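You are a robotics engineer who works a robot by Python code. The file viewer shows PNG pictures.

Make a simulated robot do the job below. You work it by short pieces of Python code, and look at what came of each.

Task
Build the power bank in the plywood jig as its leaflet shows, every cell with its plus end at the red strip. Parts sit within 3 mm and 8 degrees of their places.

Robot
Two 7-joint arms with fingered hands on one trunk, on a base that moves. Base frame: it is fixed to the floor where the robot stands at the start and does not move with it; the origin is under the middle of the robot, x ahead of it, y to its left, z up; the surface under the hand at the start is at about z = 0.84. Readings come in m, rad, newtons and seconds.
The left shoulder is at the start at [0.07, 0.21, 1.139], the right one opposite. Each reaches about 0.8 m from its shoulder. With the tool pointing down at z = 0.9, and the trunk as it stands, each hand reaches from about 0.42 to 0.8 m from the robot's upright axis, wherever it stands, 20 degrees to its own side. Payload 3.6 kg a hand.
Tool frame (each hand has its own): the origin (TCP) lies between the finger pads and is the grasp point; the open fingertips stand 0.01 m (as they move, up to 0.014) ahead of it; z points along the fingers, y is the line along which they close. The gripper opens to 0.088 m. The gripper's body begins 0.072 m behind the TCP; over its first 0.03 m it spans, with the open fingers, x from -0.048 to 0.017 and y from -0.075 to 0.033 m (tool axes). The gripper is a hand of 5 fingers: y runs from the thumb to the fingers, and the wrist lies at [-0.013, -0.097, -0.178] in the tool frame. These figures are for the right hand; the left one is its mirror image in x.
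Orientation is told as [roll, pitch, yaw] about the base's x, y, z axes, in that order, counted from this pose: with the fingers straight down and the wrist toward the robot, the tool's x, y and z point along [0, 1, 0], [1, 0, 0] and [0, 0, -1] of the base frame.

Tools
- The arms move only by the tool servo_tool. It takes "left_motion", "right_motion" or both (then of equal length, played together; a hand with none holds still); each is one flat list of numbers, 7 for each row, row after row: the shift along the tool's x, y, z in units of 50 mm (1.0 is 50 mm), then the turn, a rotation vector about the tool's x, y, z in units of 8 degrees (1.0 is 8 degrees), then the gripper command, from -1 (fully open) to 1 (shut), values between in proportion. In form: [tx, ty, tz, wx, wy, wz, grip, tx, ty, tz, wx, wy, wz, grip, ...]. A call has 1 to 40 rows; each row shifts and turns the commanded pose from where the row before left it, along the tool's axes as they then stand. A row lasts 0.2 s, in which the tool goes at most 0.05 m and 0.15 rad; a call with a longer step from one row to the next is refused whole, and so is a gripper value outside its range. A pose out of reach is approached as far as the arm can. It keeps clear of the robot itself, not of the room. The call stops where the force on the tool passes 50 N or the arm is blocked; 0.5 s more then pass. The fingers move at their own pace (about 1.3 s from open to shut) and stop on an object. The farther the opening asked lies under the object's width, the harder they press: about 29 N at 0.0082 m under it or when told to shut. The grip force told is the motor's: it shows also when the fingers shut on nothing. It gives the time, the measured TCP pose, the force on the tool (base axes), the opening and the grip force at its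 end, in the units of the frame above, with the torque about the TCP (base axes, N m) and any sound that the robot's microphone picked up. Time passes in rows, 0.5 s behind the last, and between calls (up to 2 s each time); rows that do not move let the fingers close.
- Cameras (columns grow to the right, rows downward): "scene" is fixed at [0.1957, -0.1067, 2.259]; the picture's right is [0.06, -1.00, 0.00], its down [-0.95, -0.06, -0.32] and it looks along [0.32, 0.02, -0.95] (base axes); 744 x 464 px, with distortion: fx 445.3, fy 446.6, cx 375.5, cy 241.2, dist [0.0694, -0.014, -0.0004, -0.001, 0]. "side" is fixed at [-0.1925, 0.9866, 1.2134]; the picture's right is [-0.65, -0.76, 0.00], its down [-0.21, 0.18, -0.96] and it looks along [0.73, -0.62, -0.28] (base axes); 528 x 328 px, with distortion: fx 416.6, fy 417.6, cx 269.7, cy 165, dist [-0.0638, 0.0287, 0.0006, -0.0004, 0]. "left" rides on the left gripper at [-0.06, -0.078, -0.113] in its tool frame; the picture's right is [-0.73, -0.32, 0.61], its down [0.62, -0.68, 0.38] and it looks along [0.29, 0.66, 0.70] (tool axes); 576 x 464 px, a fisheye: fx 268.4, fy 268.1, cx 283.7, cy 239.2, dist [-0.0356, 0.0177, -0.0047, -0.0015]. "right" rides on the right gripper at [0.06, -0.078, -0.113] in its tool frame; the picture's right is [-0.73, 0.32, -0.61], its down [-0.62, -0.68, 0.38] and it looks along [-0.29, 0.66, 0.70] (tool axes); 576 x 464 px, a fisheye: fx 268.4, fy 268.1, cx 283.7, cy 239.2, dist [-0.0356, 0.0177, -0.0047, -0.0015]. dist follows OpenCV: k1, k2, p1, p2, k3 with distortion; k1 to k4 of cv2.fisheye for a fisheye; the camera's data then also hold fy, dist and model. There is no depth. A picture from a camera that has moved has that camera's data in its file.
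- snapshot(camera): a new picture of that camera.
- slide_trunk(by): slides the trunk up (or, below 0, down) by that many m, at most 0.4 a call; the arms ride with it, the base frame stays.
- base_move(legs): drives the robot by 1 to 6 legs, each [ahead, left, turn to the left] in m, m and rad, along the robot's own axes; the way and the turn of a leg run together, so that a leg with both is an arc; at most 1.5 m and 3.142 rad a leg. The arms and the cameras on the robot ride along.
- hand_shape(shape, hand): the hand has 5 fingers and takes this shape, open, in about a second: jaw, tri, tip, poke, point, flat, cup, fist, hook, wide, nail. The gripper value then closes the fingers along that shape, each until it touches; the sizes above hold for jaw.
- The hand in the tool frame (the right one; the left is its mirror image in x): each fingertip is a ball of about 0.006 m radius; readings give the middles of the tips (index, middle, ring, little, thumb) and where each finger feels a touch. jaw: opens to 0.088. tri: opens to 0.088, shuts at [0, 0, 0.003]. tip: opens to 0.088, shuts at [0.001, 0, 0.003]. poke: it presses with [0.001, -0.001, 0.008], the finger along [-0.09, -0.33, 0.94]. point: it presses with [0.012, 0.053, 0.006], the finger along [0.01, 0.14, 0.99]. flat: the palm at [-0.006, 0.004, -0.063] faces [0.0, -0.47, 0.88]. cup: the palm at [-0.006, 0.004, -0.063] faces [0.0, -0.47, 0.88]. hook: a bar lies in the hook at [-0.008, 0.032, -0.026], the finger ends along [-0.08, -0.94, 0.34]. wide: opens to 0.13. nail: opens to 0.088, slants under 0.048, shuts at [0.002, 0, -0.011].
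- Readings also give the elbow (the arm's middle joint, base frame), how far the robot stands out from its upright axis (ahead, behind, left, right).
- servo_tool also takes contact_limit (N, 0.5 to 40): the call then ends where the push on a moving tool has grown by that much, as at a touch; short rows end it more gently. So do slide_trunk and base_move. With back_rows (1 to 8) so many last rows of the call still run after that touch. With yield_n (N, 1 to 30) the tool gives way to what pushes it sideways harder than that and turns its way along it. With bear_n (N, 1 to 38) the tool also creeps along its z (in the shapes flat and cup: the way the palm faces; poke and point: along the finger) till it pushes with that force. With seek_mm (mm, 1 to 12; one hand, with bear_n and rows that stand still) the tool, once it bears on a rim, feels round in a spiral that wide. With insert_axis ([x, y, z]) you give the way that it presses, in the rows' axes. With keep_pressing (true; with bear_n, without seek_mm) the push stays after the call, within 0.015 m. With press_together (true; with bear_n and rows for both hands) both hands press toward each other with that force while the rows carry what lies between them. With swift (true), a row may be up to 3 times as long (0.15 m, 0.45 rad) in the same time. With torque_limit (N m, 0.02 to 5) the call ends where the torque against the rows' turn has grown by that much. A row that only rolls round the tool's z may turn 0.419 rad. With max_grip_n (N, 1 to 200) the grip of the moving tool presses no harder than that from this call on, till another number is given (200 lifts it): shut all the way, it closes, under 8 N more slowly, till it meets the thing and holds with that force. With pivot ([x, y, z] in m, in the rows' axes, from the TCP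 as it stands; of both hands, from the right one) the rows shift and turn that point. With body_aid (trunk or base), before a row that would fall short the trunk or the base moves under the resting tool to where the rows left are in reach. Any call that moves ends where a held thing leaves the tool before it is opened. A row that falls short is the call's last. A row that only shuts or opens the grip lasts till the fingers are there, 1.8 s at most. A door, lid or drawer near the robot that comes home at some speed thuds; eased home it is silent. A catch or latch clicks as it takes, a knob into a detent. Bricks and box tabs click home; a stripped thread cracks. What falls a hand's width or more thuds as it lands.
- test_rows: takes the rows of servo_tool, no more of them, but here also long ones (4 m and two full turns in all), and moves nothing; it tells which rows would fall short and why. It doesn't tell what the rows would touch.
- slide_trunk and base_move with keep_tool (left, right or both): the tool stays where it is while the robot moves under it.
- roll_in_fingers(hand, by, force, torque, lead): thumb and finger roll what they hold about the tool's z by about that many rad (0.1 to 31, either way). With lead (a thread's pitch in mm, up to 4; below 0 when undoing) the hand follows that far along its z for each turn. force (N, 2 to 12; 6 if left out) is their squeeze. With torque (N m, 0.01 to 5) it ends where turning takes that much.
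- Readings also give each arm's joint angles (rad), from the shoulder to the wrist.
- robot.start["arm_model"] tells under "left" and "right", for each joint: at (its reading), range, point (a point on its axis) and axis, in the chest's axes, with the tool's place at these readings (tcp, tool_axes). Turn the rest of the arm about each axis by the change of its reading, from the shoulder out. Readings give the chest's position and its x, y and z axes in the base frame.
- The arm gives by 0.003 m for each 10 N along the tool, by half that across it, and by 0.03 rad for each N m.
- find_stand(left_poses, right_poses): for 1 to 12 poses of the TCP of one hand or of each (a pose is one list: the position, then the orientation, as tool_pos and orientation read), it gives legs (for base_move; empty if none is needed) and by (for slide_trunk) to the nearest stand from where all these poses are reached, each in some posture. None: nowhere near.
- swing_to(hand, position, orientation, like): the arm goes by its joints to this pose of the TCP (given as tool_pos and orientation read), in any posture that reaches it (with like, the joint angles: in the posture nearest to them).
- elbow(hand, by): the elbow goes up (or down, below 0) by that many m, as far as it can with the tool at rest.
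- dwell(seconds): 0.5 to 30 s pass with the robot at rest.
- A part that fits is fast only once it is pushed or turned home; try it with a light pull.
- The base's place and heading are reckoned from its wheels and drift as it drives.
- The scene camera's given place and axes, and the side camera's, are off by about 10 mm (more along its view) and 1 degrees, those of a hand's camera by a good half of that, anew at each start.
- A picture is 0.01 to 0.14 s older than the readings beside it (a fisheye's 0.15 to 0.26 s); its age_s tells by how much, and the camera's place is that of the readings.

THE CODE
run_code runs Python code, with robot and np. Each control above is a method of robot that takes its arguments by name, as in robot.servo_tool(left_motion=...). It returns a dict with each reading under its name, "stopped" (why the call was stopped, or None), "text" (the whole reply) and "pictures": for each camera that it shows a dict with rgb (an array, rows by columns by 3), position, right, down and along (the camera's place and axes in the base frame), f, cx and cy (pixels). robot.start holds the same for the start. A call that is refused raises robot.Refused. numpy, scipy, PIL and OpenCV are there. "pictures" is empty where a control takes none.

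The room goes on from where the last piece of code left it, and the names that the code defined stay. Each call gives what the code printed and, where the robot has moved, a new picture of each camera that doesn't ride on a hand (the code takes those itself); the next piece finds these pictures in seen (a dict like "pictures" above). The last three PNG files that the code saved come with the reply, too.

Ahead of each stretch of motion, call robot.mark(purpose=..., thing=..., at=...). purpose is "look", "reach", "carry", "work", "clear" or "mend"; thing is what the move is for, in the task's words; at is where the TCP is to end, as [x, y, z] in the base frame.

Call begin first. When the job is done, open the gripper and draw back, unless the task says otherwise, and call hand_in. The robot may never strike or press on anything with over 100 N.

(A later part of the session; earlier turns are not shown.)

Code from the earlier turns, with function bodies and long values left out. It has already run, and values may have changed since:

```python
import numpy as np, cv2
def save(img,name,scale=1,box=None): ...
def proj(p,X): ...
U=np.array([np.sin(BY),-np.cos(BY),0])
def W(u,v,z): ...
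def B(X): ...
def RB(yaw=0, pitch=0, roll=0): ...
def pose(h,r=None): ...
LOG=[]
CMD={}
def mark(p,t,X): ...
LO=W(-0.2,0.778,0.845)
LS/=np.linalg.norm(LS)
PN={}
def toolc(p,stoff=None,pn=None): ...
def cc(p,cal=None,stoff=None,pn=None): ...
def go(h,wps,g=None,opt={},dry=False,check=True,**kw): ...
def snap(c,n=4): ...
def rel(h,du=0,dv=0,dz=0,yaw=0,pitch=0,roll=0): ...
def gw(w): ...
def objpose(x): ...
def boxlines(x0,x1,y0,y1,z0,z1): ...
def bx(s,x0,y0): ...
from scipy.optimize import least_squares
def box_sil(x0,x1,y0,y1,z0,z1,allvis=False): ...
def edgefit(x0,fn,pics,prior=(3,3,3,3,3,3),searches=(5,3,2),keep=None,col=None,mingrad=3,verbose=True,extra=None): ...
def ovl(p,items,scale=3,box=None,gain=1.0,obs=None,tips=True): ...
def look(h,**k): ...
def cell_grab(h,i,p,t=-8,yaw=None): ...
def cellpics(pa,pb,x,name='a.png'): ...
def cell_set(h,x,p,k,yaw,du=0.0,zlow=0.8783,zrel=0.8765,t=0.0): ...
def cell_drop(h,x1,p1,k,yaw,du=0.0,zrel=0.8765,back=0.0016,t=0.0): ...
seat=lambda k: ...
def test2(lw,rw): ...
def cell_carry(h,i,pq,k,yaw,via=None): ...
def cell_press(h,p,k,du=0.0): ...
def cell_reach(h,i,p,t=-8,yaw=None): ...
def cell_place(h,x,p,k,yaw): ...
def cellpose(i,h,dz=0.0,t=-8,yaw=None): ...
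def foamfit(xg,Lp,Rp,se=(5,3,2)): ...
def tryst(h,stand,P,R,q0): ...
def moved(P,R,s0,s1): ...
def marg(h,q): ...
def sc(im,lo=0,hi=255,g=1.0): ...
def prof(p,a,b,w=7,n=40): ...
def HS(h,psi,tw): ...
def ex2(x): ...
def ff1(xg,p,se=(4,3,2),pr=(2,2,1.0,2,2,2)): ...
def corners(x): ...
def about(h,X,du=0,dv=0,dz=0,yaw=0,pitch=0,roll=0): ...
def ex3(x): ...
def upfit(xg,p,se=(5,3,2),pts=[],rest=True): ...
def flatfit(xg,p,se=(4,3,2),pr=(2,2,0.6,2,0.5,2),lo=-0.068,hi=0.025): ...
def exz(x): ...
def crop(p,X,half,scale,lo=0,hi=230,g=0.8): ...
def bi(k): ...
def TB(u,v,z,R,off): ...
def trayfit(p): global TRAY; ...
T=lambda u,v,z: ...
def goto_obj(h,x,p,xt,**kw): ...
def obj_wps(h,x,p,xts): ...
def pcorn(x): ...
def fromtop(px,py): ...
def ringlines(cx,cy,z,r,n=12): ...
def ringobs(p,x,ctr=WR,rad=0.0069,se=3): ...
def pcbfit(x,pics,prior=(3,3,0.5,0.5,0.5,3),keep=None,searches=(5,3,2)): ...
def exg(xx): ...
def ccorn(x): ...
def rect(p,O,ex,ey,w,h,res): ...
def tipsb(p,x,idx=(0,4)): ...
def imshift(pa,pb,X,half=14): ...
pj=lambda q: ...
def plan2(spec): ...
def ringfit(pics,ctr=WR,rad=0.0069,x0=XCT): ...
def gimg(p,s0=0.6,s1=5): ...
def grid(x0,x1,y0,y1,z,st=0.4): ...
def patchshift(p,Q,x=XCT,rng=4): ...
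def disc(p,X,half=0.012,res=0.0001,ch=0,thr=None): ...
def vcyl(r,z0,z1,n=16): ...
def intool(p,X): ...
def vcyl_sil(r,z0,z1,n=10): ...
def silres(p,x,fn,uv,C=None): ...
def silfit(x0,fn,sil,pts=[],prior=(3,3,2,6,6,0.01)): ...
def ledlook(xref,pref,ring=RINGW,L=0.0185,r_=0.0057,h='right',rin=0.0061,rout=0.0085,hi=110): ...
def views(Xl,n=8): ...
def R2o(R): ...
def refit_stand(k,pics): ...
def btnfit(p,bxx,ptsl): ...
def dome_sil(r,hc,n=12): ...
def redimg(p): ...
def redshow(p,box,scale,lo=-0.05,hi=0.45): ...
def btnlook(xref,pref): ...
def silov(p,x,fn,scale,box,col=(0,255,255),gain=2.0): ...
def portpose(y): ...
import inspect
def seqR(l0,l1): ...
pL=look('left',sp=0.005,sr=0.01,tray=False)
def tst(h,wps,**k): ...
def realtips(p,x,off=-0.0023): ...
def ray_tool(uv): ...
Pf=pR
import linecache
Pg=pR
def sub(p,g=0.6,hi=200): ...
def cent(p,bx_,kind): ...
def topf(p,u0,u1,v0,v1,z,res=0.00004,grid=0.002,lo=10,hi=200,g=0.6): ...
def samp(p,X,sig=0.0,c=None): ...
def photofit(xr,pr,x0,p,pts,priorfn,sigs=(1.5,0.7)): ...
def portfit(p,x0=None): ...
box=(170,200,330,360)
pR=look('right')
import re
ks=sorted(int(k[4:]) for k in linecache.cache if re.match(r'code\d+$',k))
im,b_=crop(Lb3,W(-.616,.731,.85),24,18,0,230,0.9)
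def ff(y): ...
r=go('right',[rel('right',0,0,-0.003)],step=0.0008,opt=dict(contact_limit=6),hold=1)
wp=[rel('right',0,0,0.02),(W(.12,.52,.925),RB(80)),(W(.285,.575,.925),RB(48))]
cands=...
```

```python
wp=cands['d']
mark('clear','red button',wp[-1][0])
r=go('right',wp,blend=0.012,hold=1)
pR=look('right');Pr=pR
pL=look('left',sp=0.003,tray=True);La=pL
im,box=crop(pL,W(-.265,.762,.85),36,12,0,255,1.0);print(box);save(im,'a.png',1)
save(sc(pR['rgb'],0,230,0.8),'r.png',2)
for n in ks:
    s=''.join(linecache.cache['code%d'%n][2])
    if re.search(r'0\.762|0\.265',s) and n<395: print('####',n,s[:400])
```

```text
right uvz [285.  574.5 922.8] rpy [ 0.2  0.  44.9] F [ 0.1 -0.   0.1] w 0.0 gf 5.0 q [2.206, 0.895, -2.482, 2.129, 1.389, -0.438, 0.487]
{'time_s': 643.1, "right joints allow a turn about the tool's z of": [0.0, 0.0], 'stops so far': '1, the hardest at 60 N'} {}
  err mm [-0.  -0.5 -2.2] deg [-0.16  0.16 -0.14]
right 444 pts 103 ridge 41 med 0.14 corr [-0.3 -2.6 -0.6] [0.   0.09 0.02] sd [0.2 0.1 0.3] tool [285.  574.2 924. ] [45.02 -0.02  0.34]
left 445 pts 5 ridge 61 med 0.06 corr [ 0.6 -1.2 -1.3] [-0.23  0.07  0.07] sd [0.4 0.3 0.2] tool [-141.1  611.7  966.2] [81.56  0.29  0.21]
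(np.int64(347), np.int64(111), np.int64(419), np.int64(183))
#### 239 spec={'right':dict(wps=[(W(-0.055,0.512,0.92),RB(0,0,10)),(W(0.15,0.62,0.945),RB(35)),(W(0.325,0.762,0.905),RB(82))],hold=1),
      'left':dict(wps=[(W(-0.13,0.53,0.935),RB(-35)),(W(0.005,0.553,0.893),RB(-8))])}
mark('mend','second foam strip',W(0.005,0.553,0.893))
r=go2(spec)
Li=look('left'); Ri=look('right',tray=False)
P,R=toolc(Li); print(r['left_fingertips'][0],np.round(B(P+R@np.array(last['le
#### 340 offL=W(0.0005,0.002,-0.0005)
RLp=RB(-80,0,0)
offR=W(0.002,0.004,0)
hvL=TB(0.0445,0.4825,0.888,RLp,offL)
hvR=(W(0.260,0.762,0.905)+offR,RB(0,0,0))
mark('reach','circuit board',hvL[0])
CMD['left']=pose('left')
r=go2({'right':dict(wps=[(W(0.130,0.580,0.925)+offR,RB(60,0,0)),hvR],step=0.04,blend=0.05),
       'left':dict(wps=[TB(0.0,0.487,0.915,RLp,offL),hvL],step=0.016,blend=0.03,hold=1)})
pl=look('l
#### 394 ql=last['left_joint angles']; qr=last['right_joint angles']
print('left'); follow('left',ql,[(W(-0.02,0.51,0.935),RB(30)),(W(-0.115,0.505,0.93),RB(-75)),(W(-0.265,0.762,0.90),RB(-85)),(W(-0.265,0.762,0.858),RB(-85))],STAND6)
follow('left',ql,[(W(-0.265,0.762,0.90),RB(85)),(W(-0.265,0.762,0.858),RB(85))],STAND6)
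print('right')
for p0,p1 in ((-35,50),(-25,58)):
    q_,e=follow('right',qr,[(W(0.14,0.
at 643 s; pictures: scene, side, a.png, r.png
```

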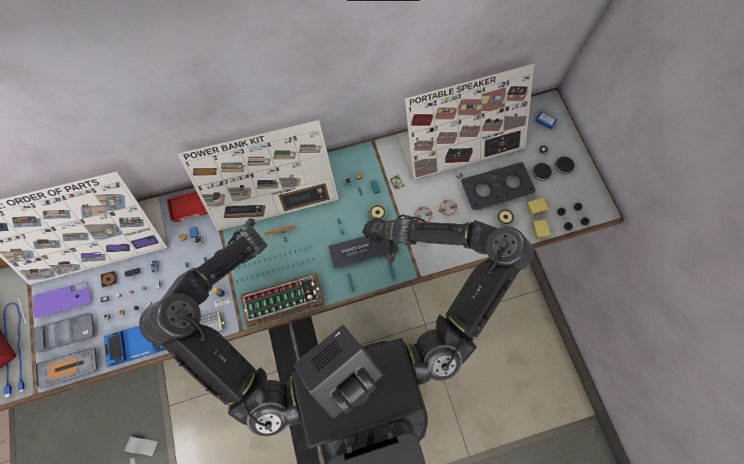

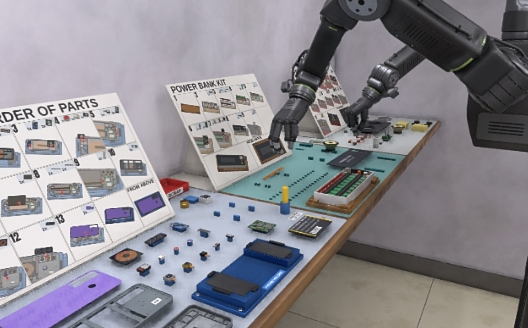

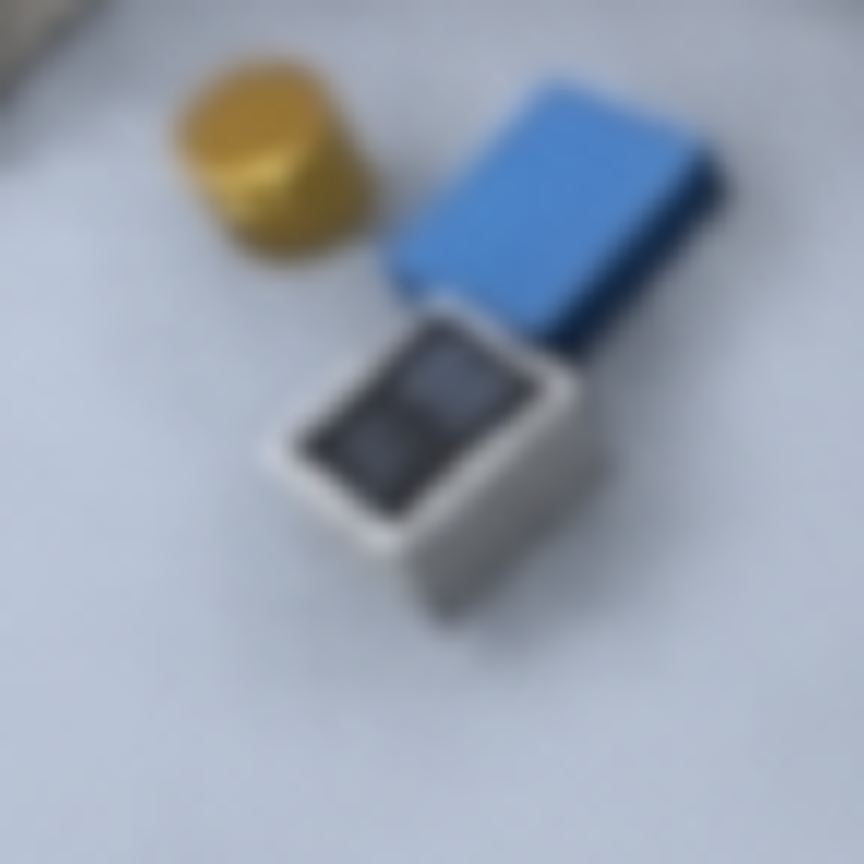

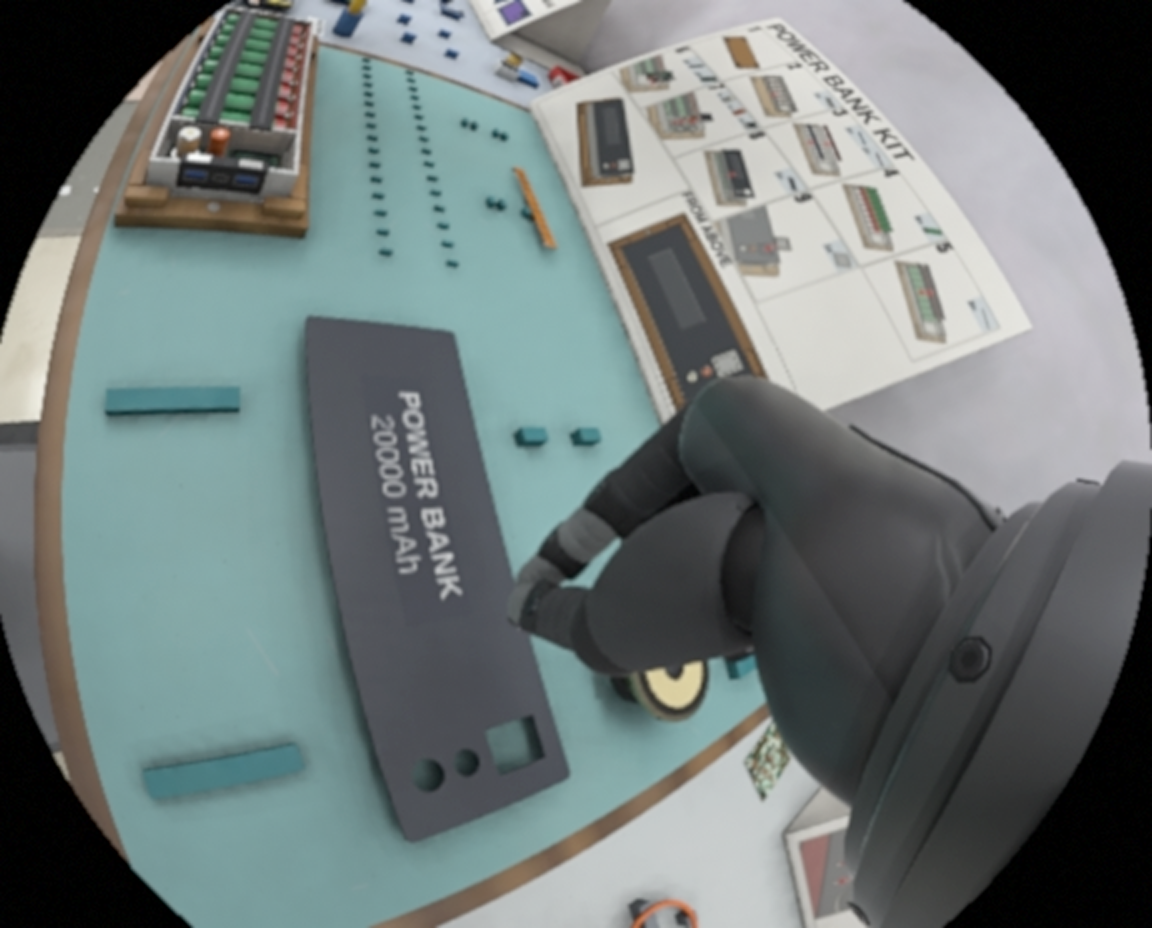

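```python
f12=bx(12,347,111);C=cc(La)
pts=[((-1,-1,1),(262,455)),((-1,1,1),(437,288)),((1,1,1),(587,385)),((1,-1,1),(395,555)),((1,-1,0),(440,630)),((1,1,0),(610,480))]
def ff(y):
    O,R=objpose(np.r_[y[0]*1e-3,y[1]*1e-3,.8408,0,0,y[2]]);e=[]
    for (a,b2,c2),uv in pts:e+=list(np.ravel(proj(C,O+R@np.array([a*y[3]/2,b2*y[4]/2,c2*y[5]])*1e-3))-np.array(f12(*uv)))
    return e
s=least_squares(ff,[-265,762,0,22,25,17],diff_step=1e-5,x_scale=1.0);print(s.x.round(2),np.round(s.fun,1))
s=least_squares(ff,[-265,762,1.0,22,25,17]);print(s.x.round(2),np.round(s.fun,1))
XD0=np.r_[s.x[0]*1e-3,s.x[1]*1e-3,.8408,0,0,s.x[2]]
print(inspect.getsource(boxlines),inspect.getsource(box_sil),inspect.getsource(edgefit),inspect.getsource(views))
a=np.hstack([topf(p,.024,.068,.484,.530,.8598,res=0.0001,grid=0.004,lo=10,hi=170) for p in (Pg,LOG[424],Pf,LOG[420])])
b=np.hstack([topf(p,.024,.068,.484,.530,.8578,res=0.0001,grid=0.004,lo=10,hi=170) for p in (Pg,LOG[424],Pf,LOG[420])])
save(np.vstack([a,b]),'a.png',1)
save(sc(Pr['rgb'],0,230,0.9)[165:200,335:385],'b.png',16)
```

```text
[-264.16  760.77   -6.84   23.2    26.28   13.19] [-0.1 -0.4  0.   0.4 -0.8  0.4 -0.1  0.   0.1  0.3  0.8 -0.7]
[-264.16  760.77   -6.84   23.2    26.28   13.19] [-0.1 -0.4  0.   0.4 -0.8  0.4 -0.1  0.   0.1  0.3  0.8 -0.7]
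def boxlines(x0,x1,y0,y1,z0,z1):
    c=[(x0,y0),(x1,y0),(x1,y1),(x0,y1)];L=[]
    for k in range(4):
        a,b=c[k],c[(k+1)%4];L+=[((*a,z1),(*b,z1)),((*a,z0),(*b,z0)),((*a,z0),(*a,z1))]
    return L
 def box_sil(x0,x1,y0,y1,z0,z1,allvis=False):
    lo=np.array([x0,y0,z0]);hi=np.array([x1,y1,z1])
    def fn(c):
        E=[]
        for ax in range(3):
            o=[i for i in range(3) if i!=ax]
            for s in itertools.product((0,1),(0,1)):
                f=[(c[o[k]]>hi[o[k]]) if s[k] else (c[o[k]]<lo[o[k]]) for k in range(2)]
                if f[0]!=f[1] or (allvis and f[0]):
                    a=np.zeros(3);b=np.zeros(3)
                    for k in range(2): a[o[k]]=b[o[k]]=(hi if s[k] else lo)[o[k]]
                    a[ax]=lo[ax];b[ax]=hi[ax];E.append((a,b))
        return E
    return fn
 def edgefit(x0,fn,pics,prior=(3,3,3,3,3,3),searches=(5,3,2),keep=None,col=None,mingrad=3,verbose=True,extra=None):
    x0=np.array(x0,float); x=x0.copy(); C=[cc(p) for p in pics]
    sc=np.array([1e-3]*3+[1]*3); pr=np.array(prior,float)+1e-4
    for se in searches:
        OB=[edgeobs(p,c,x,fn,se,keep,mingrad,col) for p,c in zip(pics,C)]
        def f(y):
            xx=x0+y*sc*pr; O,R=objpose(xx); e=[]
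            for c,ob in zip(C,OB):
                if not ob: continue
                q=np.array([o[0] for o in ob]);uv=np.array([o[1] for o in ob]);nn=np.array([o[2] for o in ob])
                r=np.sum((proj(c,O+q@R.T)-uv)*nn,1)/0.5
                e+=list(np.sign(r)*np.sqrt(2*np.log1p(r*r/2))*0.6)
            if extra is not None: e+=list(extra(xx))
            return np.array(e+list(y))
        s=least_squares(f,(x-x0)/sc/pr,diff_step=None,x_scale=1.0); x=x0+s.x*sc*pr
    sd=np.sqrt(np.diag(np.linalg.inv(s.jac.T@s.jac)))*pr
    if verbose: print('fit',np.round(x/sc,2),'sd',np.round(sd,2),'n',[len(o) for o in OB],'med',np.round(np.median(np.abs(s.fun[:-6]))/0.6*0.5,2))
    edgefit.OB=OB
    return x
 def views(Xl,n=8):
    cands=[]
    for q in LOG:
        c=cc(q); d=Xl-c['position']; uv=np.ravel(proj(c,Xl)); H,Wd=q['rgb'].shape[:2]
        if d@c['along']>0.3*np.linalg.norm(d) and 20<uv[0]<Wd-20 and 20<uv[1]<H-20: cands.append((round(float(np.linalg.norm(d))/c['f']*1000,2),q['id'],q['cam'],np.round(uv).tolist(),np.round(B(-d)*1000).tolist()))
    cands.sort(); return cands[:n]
at 643 s; pictures: a.png, b.png
```

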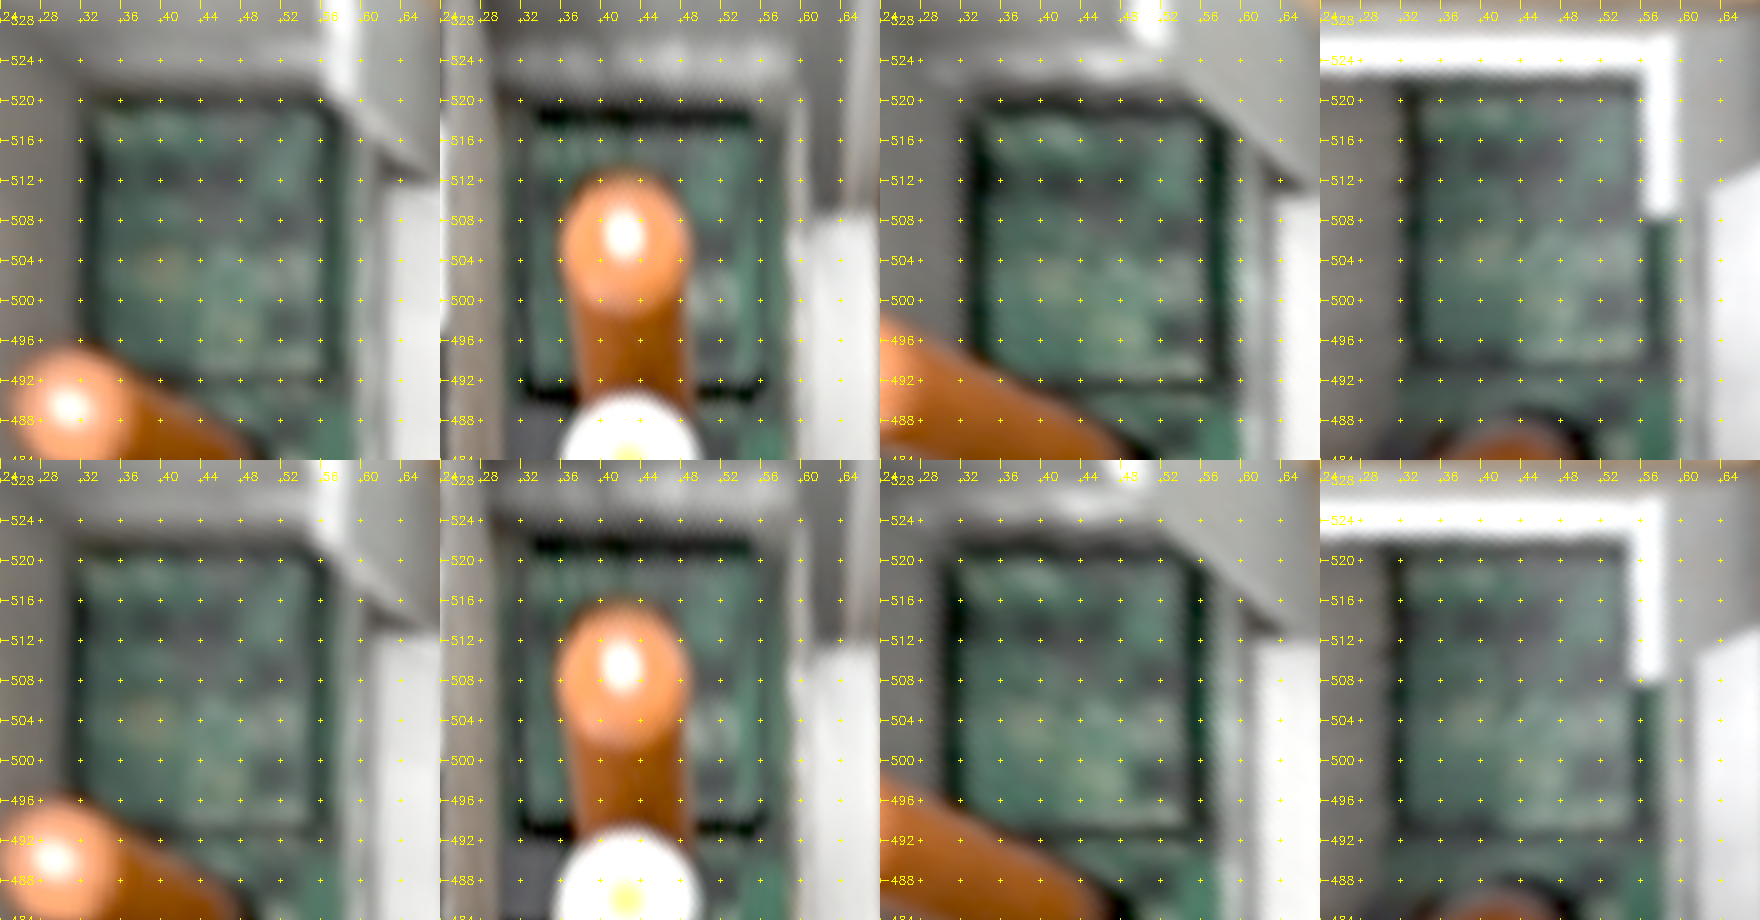

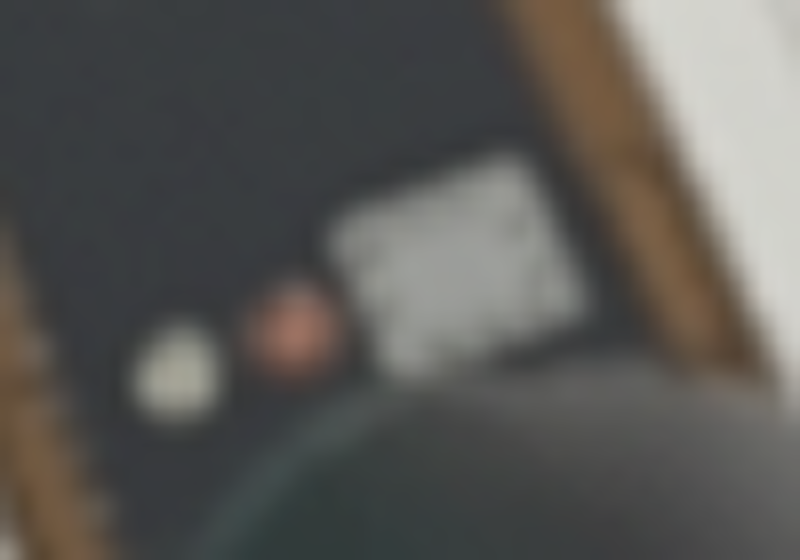

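```python
print(B(LO),B(LS));nL_=np.cross(U,LS);print(B(nL_))
for yaw,z,roll in ((84,.854,0),(84,.885,0),(84,.854,-8)):
    P=W(-.264,.761,z);R=RB(yaw,0,roll)
    for nm,t in (('cam',[-.06,-.078,-.113]),('wrist',[.013,-.097,-.178]),('palm',[-.02,-.075,-.09])):
        X=P+R@np.array(t);print(yaw,z,roll,nm,np.round(B(X)*1000),'dist to leaflet plane',round((X-LO)@nL_*1000))
tst('left',[(W(-.25,.745,.905),RB(84)),(W(-.264,.761,.875),RB(84)),(W(-.264,.761,.853),RB(84)),(W(-.264,.755,.90),RB(84)),(W(-.1,.62,.92),RB(88)),(W(.044,.506,.90),RB(91)),(W(.044,.506,.883),RB(91))])
```

```text
[-0.2    0.778  0.845] [0.         0.47075909 0.8822618 ]
[ 0.         -0.8822618   0.47075909]
84 0.854 0 cam [-180.  813.  967.] dist to leaflet plane 27
84 0.854 0 wrist [-169.  738. 1032.] dist to leaflet plane 123
84 0.854 0 palm [-187.  773.  944.] dist to leaflet plane 51
84 0.885 0 cam [-180.  813.  998.] dist to leaflet plane 42
84 0.885 0 wrist [-169.  738. 1063.] dist to leaflet plane 138
84 0.885 0 palm [-187.  773.  975.] dist to leaflet plane 66
84 0.854 -8 cam [-182.  796.  974.] dist to leaflet plane 45
84 0.854 -8 wrist [-171.  713. 1028.] dist to leaflet plane 143
84 0.854 -8 palm [-189.  760.  946.] dist to leaflet plane 63
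22 every row is in reach
at 643 s; pictures: scene, side
```

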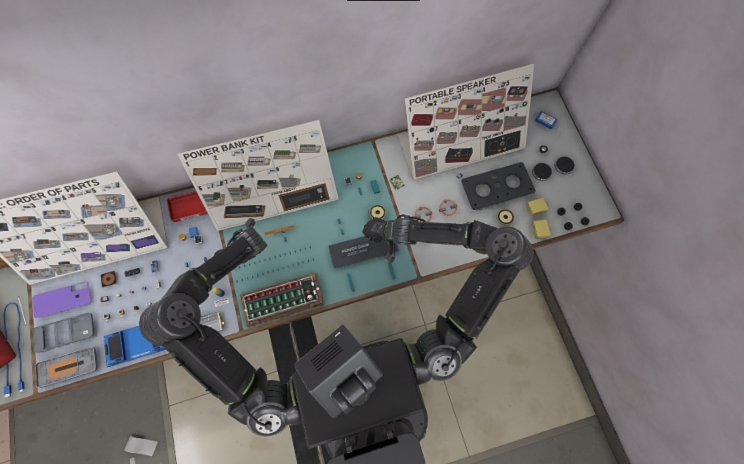

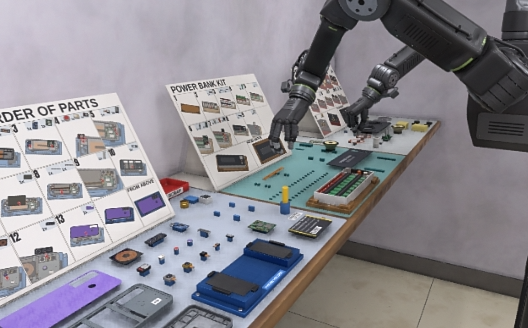

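```python
r=tst('left',[(W(-.25,.745,.905),RB(84,0,-7)),(W(-.264,.761,.875),RB(84,0,-7)),(W(-.264,.761,.853),RB(84,0,-7)),(W(-.264,.755,.90),RB(84,0,-7)),(W(-.1,.62,.92),RB(88,0,-7)),(W(.044,.506,.90),RB(91,0,-7)),(W(.044,.506,.883),RB(91,0,-7))])
offL=pose('left')[0]-toolc(La)[0];print(B(offL)*1000)
if 'every row' in r['text']:
    CMD['left']=pose('left')
    tg=W(XD0[0],XD0[1],.878)+offL
    mark('reach','display',tg-W(0,0,.024))
    r=go('left',[(tg+W(.012,-.015,.028),RB(84,0,-7)),(tg,RB(84,0,-7))],g=gw(0.036),blend=0.015,hold=1)
    pL=look('left',sp=0.003,tray=False);Lb_=pL
    DISL=boxlines(-.0113,.0113,-.013,.013,0,.0135)
    im,box=crop(pL,W(-.264,.761,.855),70,6,0,255,1.0);print(box);save(im,'b.png',1)
    save(ovl(pL,[(objpose(XD0),DISL,(0,255,0))],6,box,1.0),'a.png',1)
```

```text
22 left hand would fall short: row 19, 20, 21, 22 (row 19: joint 3, 7 at its end (1 is at the shoulder); short by 0.011 m and 0.0 rad; another posture of the arm reaches the last pose; with body_aid the robot looks for a place from which the rows are in reach)
[ 0.25447909  1.82828986 -0.49215756]
at 643 s; pictures: scene, side
```

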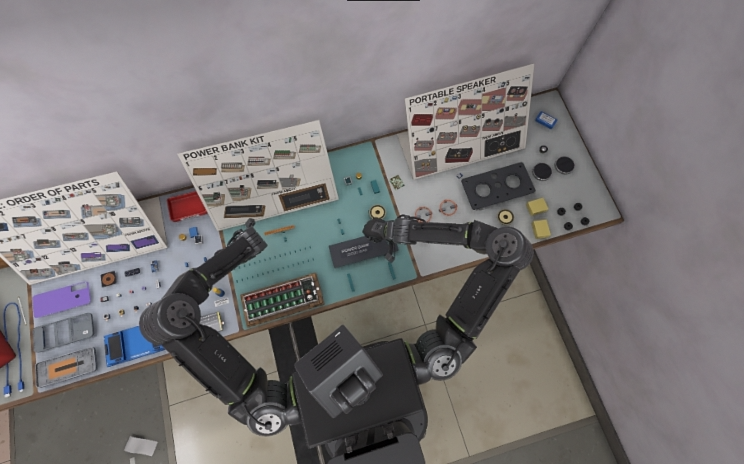

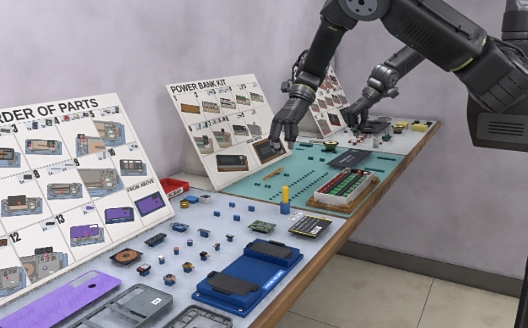

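```python
for roll in (-2,-3,-4,-5):
  for yj in (89,93):
    print(roll,yj,end=' ');r=tst('left',[(W(-.25,.745,.905),RB(84,0,roll)),(W(-.264,.761,.875),RB(84,0,roll)),(W(-.264,.761,.853),RB(84,0,roll)),(W(-.264,.755,.90),RB(84,0,roll)),(W(-.1,.62,.92),RB(88,0,0)),(W(.044,.506,.90),RB(yj,0,roll)),(W(.044,.506,.883),RB(yj,0,roll))])
```

```text
-2 89 22 every row is in reach
-2 93 22 every row is in reach
-3 89 22 every row is in reach
-3 93 22 left hand would fall short: row 22 (row 22: joint 3, 7 at its end (1 is at the shoulder); short by 0.006 m and 0.0 rad; another posture of the arm reaches the last pose; with body_aid the robot looks for a place from which the rows are in reach)
-4 89 22 left hand would fall short: row 22 (row 22: joint 3, 7 at its end (1 is at the shoulder); short by 0.007 m and 0.0 rad; another posture of the arm reaches the last pose; with body_aid the robot looks for a place from which the rows are in reach)
-4 93 22 left hand would fall short: row 22 (row 22: joint 3, 7 at its end (1 is at the shoulder); short by 0.013 m and 0.0 rad; another posture of the arm reaches the last pose; with body_aid the robot looks for a place from which the rows are in reach)
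-5 89 22 left hand would fall short: row 22 (row 22: joint 3, 7 at its end (1 is at the shoulder); short by 0.013 m and 0.0 rad; another posture of the arm reaches the last pose; with body_aid the robot looks for a place from which the rows are in reach)
-5 93 22 left hand would fall short: row 21, 22 (row 21: joint 3, 7 at its end (1 is at the shoulder); short by 0.022 m and 0.017 rad; another posture of the arm reaches the last pose; with body_aid the robot looks for a place from which the rows are in reach)
at 643 s; pictures: scene, side
```

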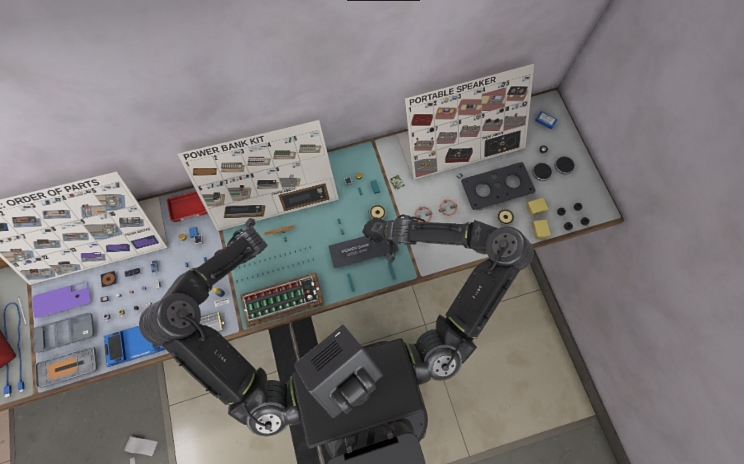

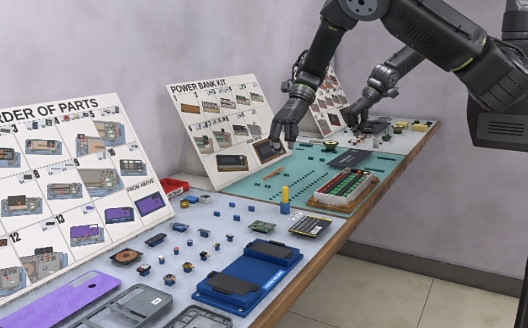

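```python
CMD['left']=pose('left')
tg=W(XD0[0],XD0[1],.878)+offL
mark('reach','display',tg-W(0,0,.024))
r=go('left',[(tg+W(.012,-.015,.028),RB(84,0,-2)),(tg,RB(84,0,-2))],g=gw(0.036),blend=0.015,hold=1)
pL=look('left',sp=0.003,tray=False);Lb_=pL
DISL=boxlines(-.0113,.0113,-.013,.013,0,.0135)
im,box=crop(pL,W(-.264,.761,.855),70,6,0,255,1.0);print(box);save(im,'b.png',1)
save(ovl(pL,[(objpose(XD0),DISL,(0,255,0))],6,box,1.0),'a.png',1)
q=snap('right',8);PN[q['id']]=PN[Pr['id']].copy()
im,b_=crop(q,W(-.2,.8,.93),50,8,0,230,0.8);save(im,'c.png',1)
```

```text
left uvz [-263.2  764.1  877.4] rpy [-1.8  0.1 83.9] F [-0.6  0.4  0.1] w 0.0357 gf 0.1 q [1.731, 0.445, -2.403, 0.85, 1.546, -1.25, 1.927]
{'time_s': 646.1, "left joints allow a turn about the tool's z of": [1.396, -0.175], 'stops so far': '1, the hardest at 60 N'} {}
  err mm [ 0.7  1.5 -0.1] deg [-0.23 -0.03 -0.12]
no matches
left 446 pts 0 ridge 0 med None corr [0. 0. 0.] [0. 0. 0.] sd [3. 3. 3.] tool [-266.7  762.   878.7] [83.85 -0.06 -1.98]
(np.int64(237), np.int64(225), np.int64(377), np.int64(365))
at 646 s; pictures: scene, side, b.png, a.png, c.png
```

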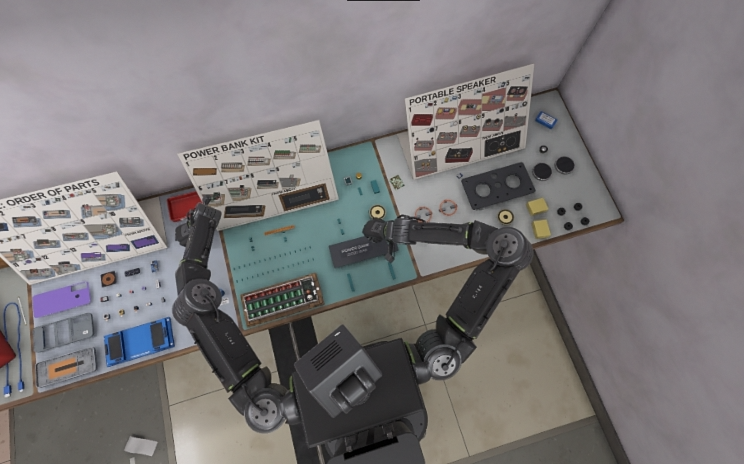

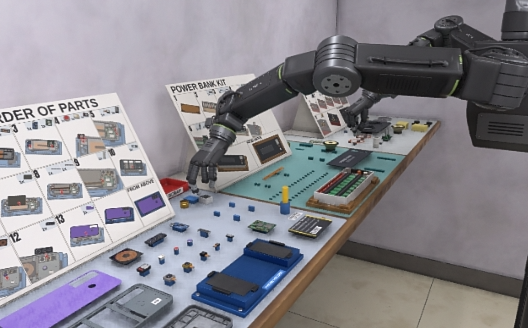

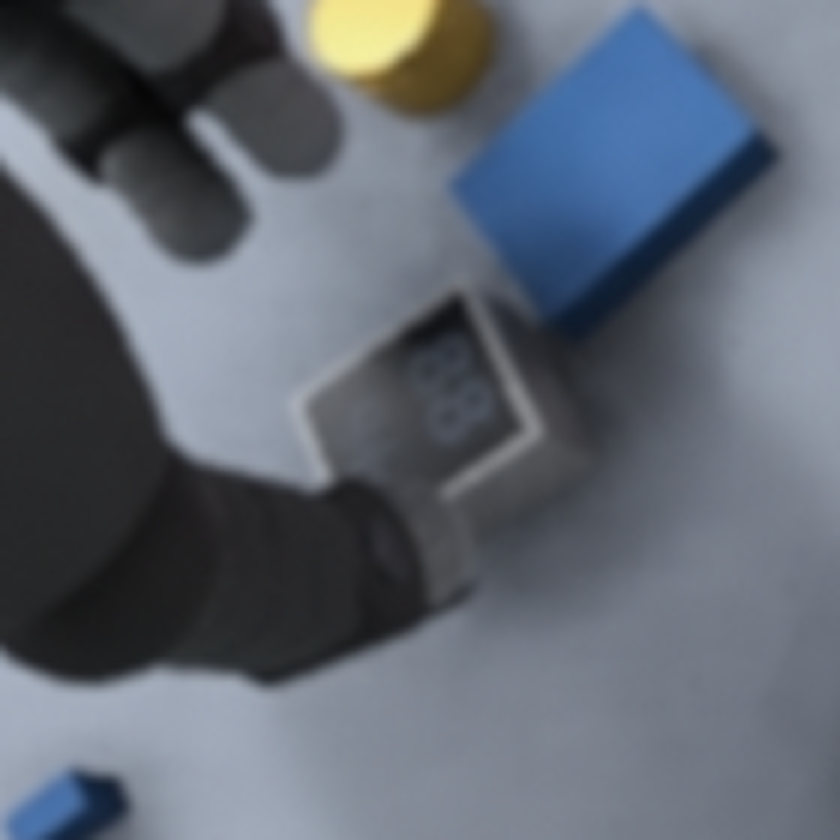

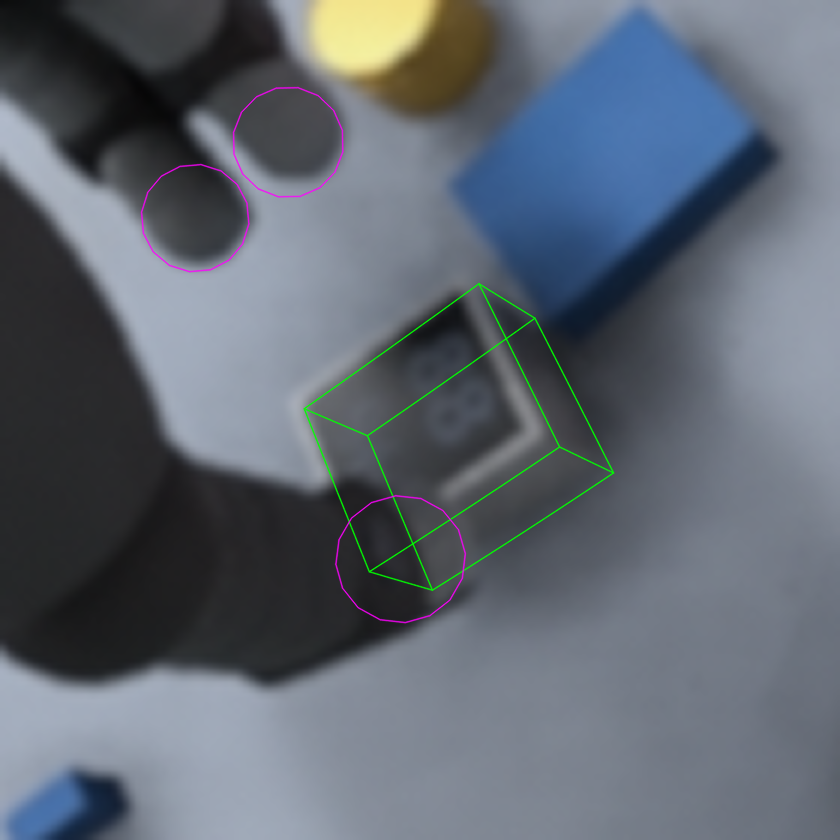

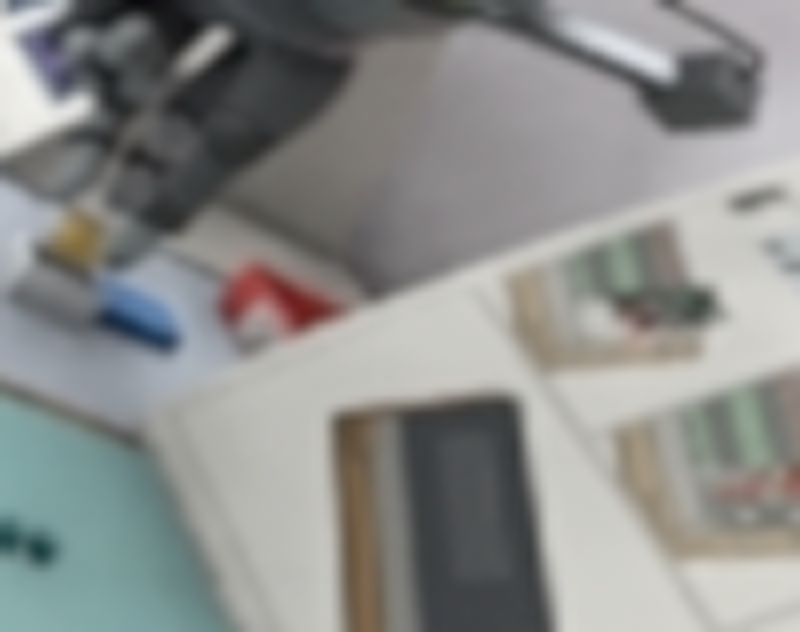

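```python
f6=bx(6,237,225)
ptsb=[((-1,1,1),(467,283)),((1,1,1),(545,433)),((-1,-1,1),(290,403)),((1,1,0),(600,461))]
def ff(y):
    O,R=objpose(np.r_[y[0]*1e-3,y[1]*1e-3,.8408,0,0,y[2]]);e=[]
    Cb=cc(Lb_,pn=np.r_[W(*y[6:9])*1e-3,0,0,0])
    for Cq,fq,pp_ in ((C,f12,pts),(Cb,f6,ptsb)):
        for (a,b2,c2),uv in pp_:e+=list((np.ravel(proj(Cq,O+R@np.array([a*y[3]/2,b2*y[4]/2,c2*y[5]])*1e-3))-np.array(fq(*uv)))/0.45)
    return e+list(y[6:9]/np.array([2,2,1]))
s=least_squares(ff,[-265,762,-7,22,25,14,0.1,0.1,0.1]);print(s.x.round(2),np.round(s.fun,1),np.sqrt(np.diag(np.linalg.inv(s.jac.T@s.jac))).round(2))
XD1=np.r_[s.x[0]*1e-3,s.x[1]*1e-3,.8408,0,0,s.x[2]];PN[Lb_['id']]=np.r_[W(*s.x[6:9])*1e-3,0,0,0]
dw,dl,dh=s.x[3:6]*1e-3
DISL=boxlines(-dw/2,dw/2,-dl/2,dl/2,0,dh);DISF=box_sil(-dw/2,dw/2,-dl/2,dl/2,0,dh,True)
save(ovl(Lb_,[(objpose(XD1),DISL,(0,255,0))],6,box,1.3),'a.png',1)
print(tipsb(Lb_,XD1,(0,1,4)),B(pose('left')[0]-toolc(Lb_)[0])*1000)
im,b_=crop(q,W(-.264,.761,.85),14,28,30,230,1.0);save(np.hstack([im,ovl(q,[(objpose(XD1),DISL,(0,255,0))],28,b_,1.0,tips=False)]),'b.png',1)
```

```text
[-263.68  760.58   -6.51   21.97   26.28   13.66    2.21    0.63   -0.03] [ 0.5 -0.1  0.7  1.3 -2.3  0.2 -0.6 -0.4  0.1  0.7  1.4 -1.7 -0.2 -1.8 -0.2  0.7  0.6  0.8 -0.1  0.3  1.1  0.3 -0. ] [0.46 0.29 0.55 0.4  0.34 0.52 0.63 0.49 0.9 ]
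[array([-24.7,   9. ,  35.3]), array([-24.8,  -5.1,  34.9]), array([24.4,  2.4, 35.6])] [ 1.2376527   1.45569218 -1.24945548]
at 646 s; pictures: a.png, b.png
```

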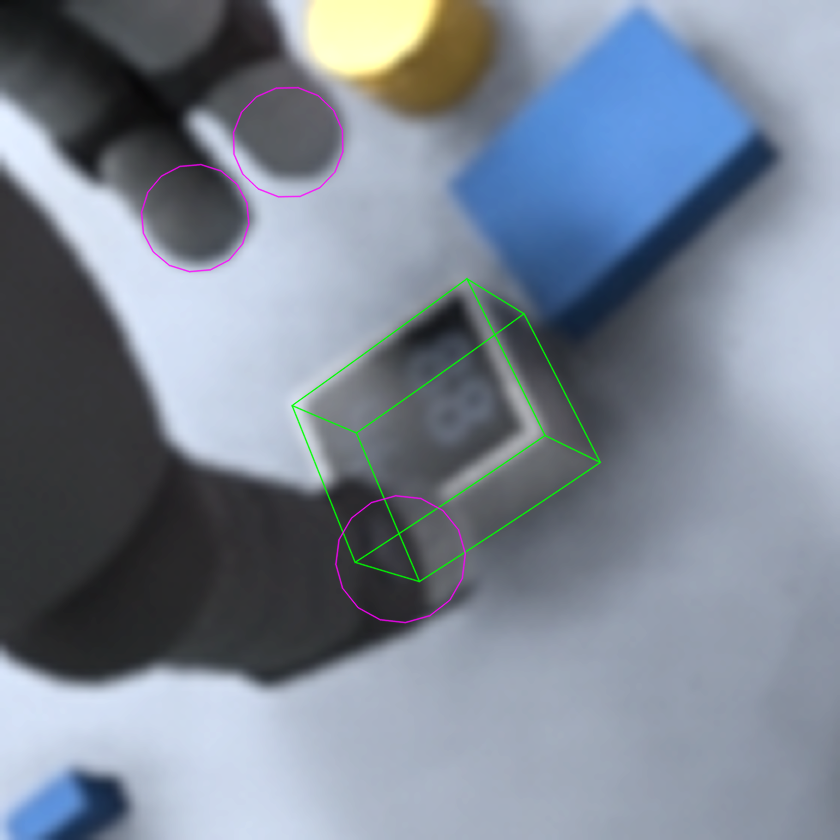

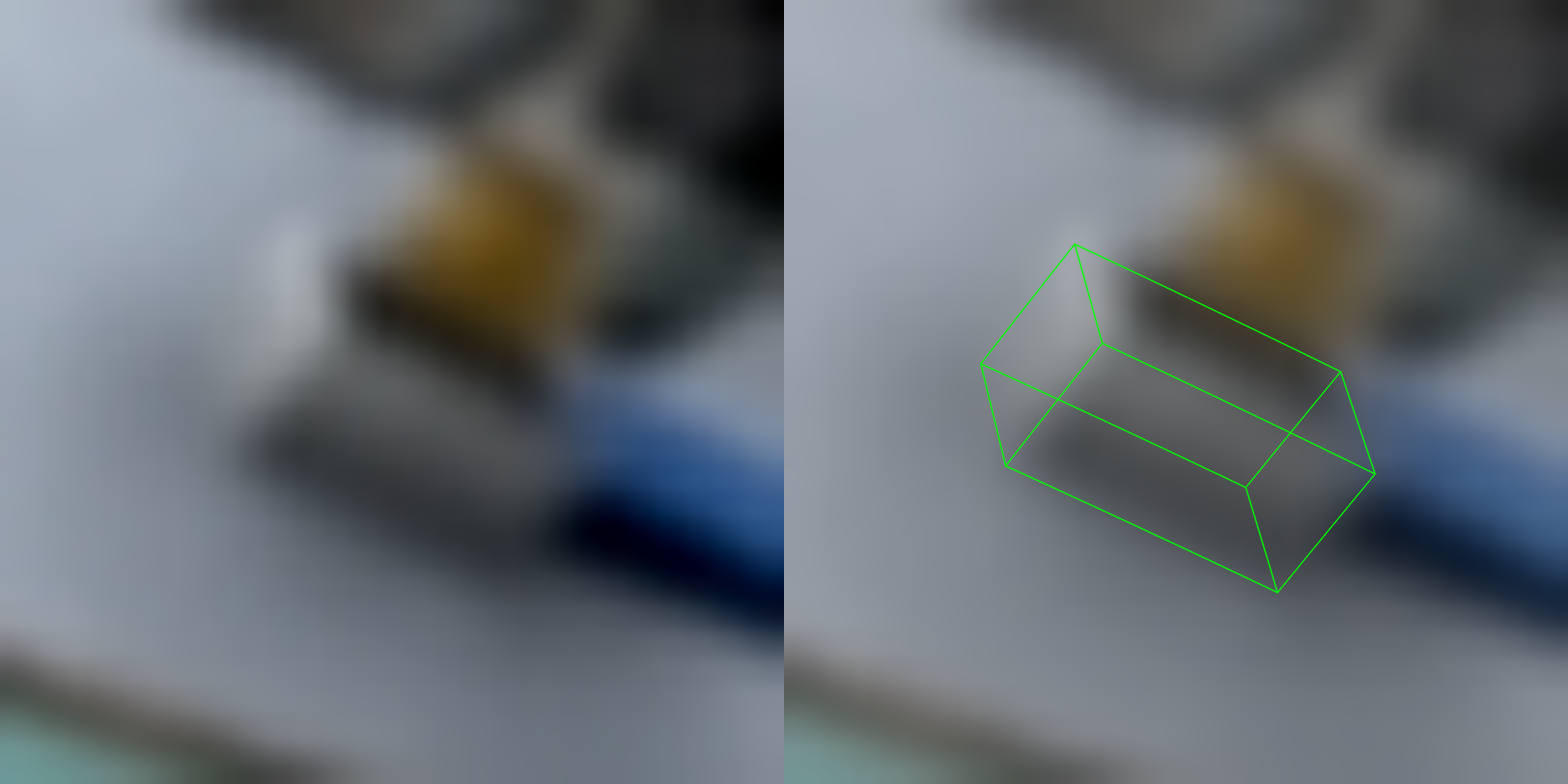

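```python
CMD['left']=pose('left')
wp=[rel('left',-0.0001,-0.0021,-0.010,yaw=-0.3),rel('left',-0.0001,-0.0021,-0.0242,yaw=-0.3)]
r=go('left',wp,g=gw(0.032),step=0.005,blend=0.004,hold=1,opt=dict(contact_limit=3))
pL=snap('left');Lc_=pL;PN[pL['id']]=PN[Lb_['id']].copy()
im,box=crop(pL,W(-.264,.761,.85),60,7,0,200,0.8);print(box);save(im,'b.png',1)
save(ovl(pL,[(objpose(XD1),DISL,(0,255,0))],7,box,1.4),'a.png',1);print(tipsb(pL,XD1,(0,1,4)))
```

```text
left uvz [-263.2  759.8  852.8] rpy [-1.8  0.1 83.9] F [-0.1 -0.1 -0.1] w 0.0333 gf 0.1 q [1.674, 0.461, -2.342, 0.85, 1.478, -1.246, 1.955]
{'time_s': 647.8, "left joints allow a turn about the tool's z of": [1.396, -0.175], 'stops so far': '1, the hardest at 60 N'} {}
  err mm [ 0.1 -2.2 -0.4] deg [ 0.  -0.   0.3]
(np.int64(232), np.int64(221), np.int64(352), np.int64(341))
[array([-22. ,   5.1,  11.3]), array([-22.2,  -9.4,  10. ]), array([22.1, -2.2, 11.1])]
at 648 s; pictures: scene, side, b.png, a.png
```

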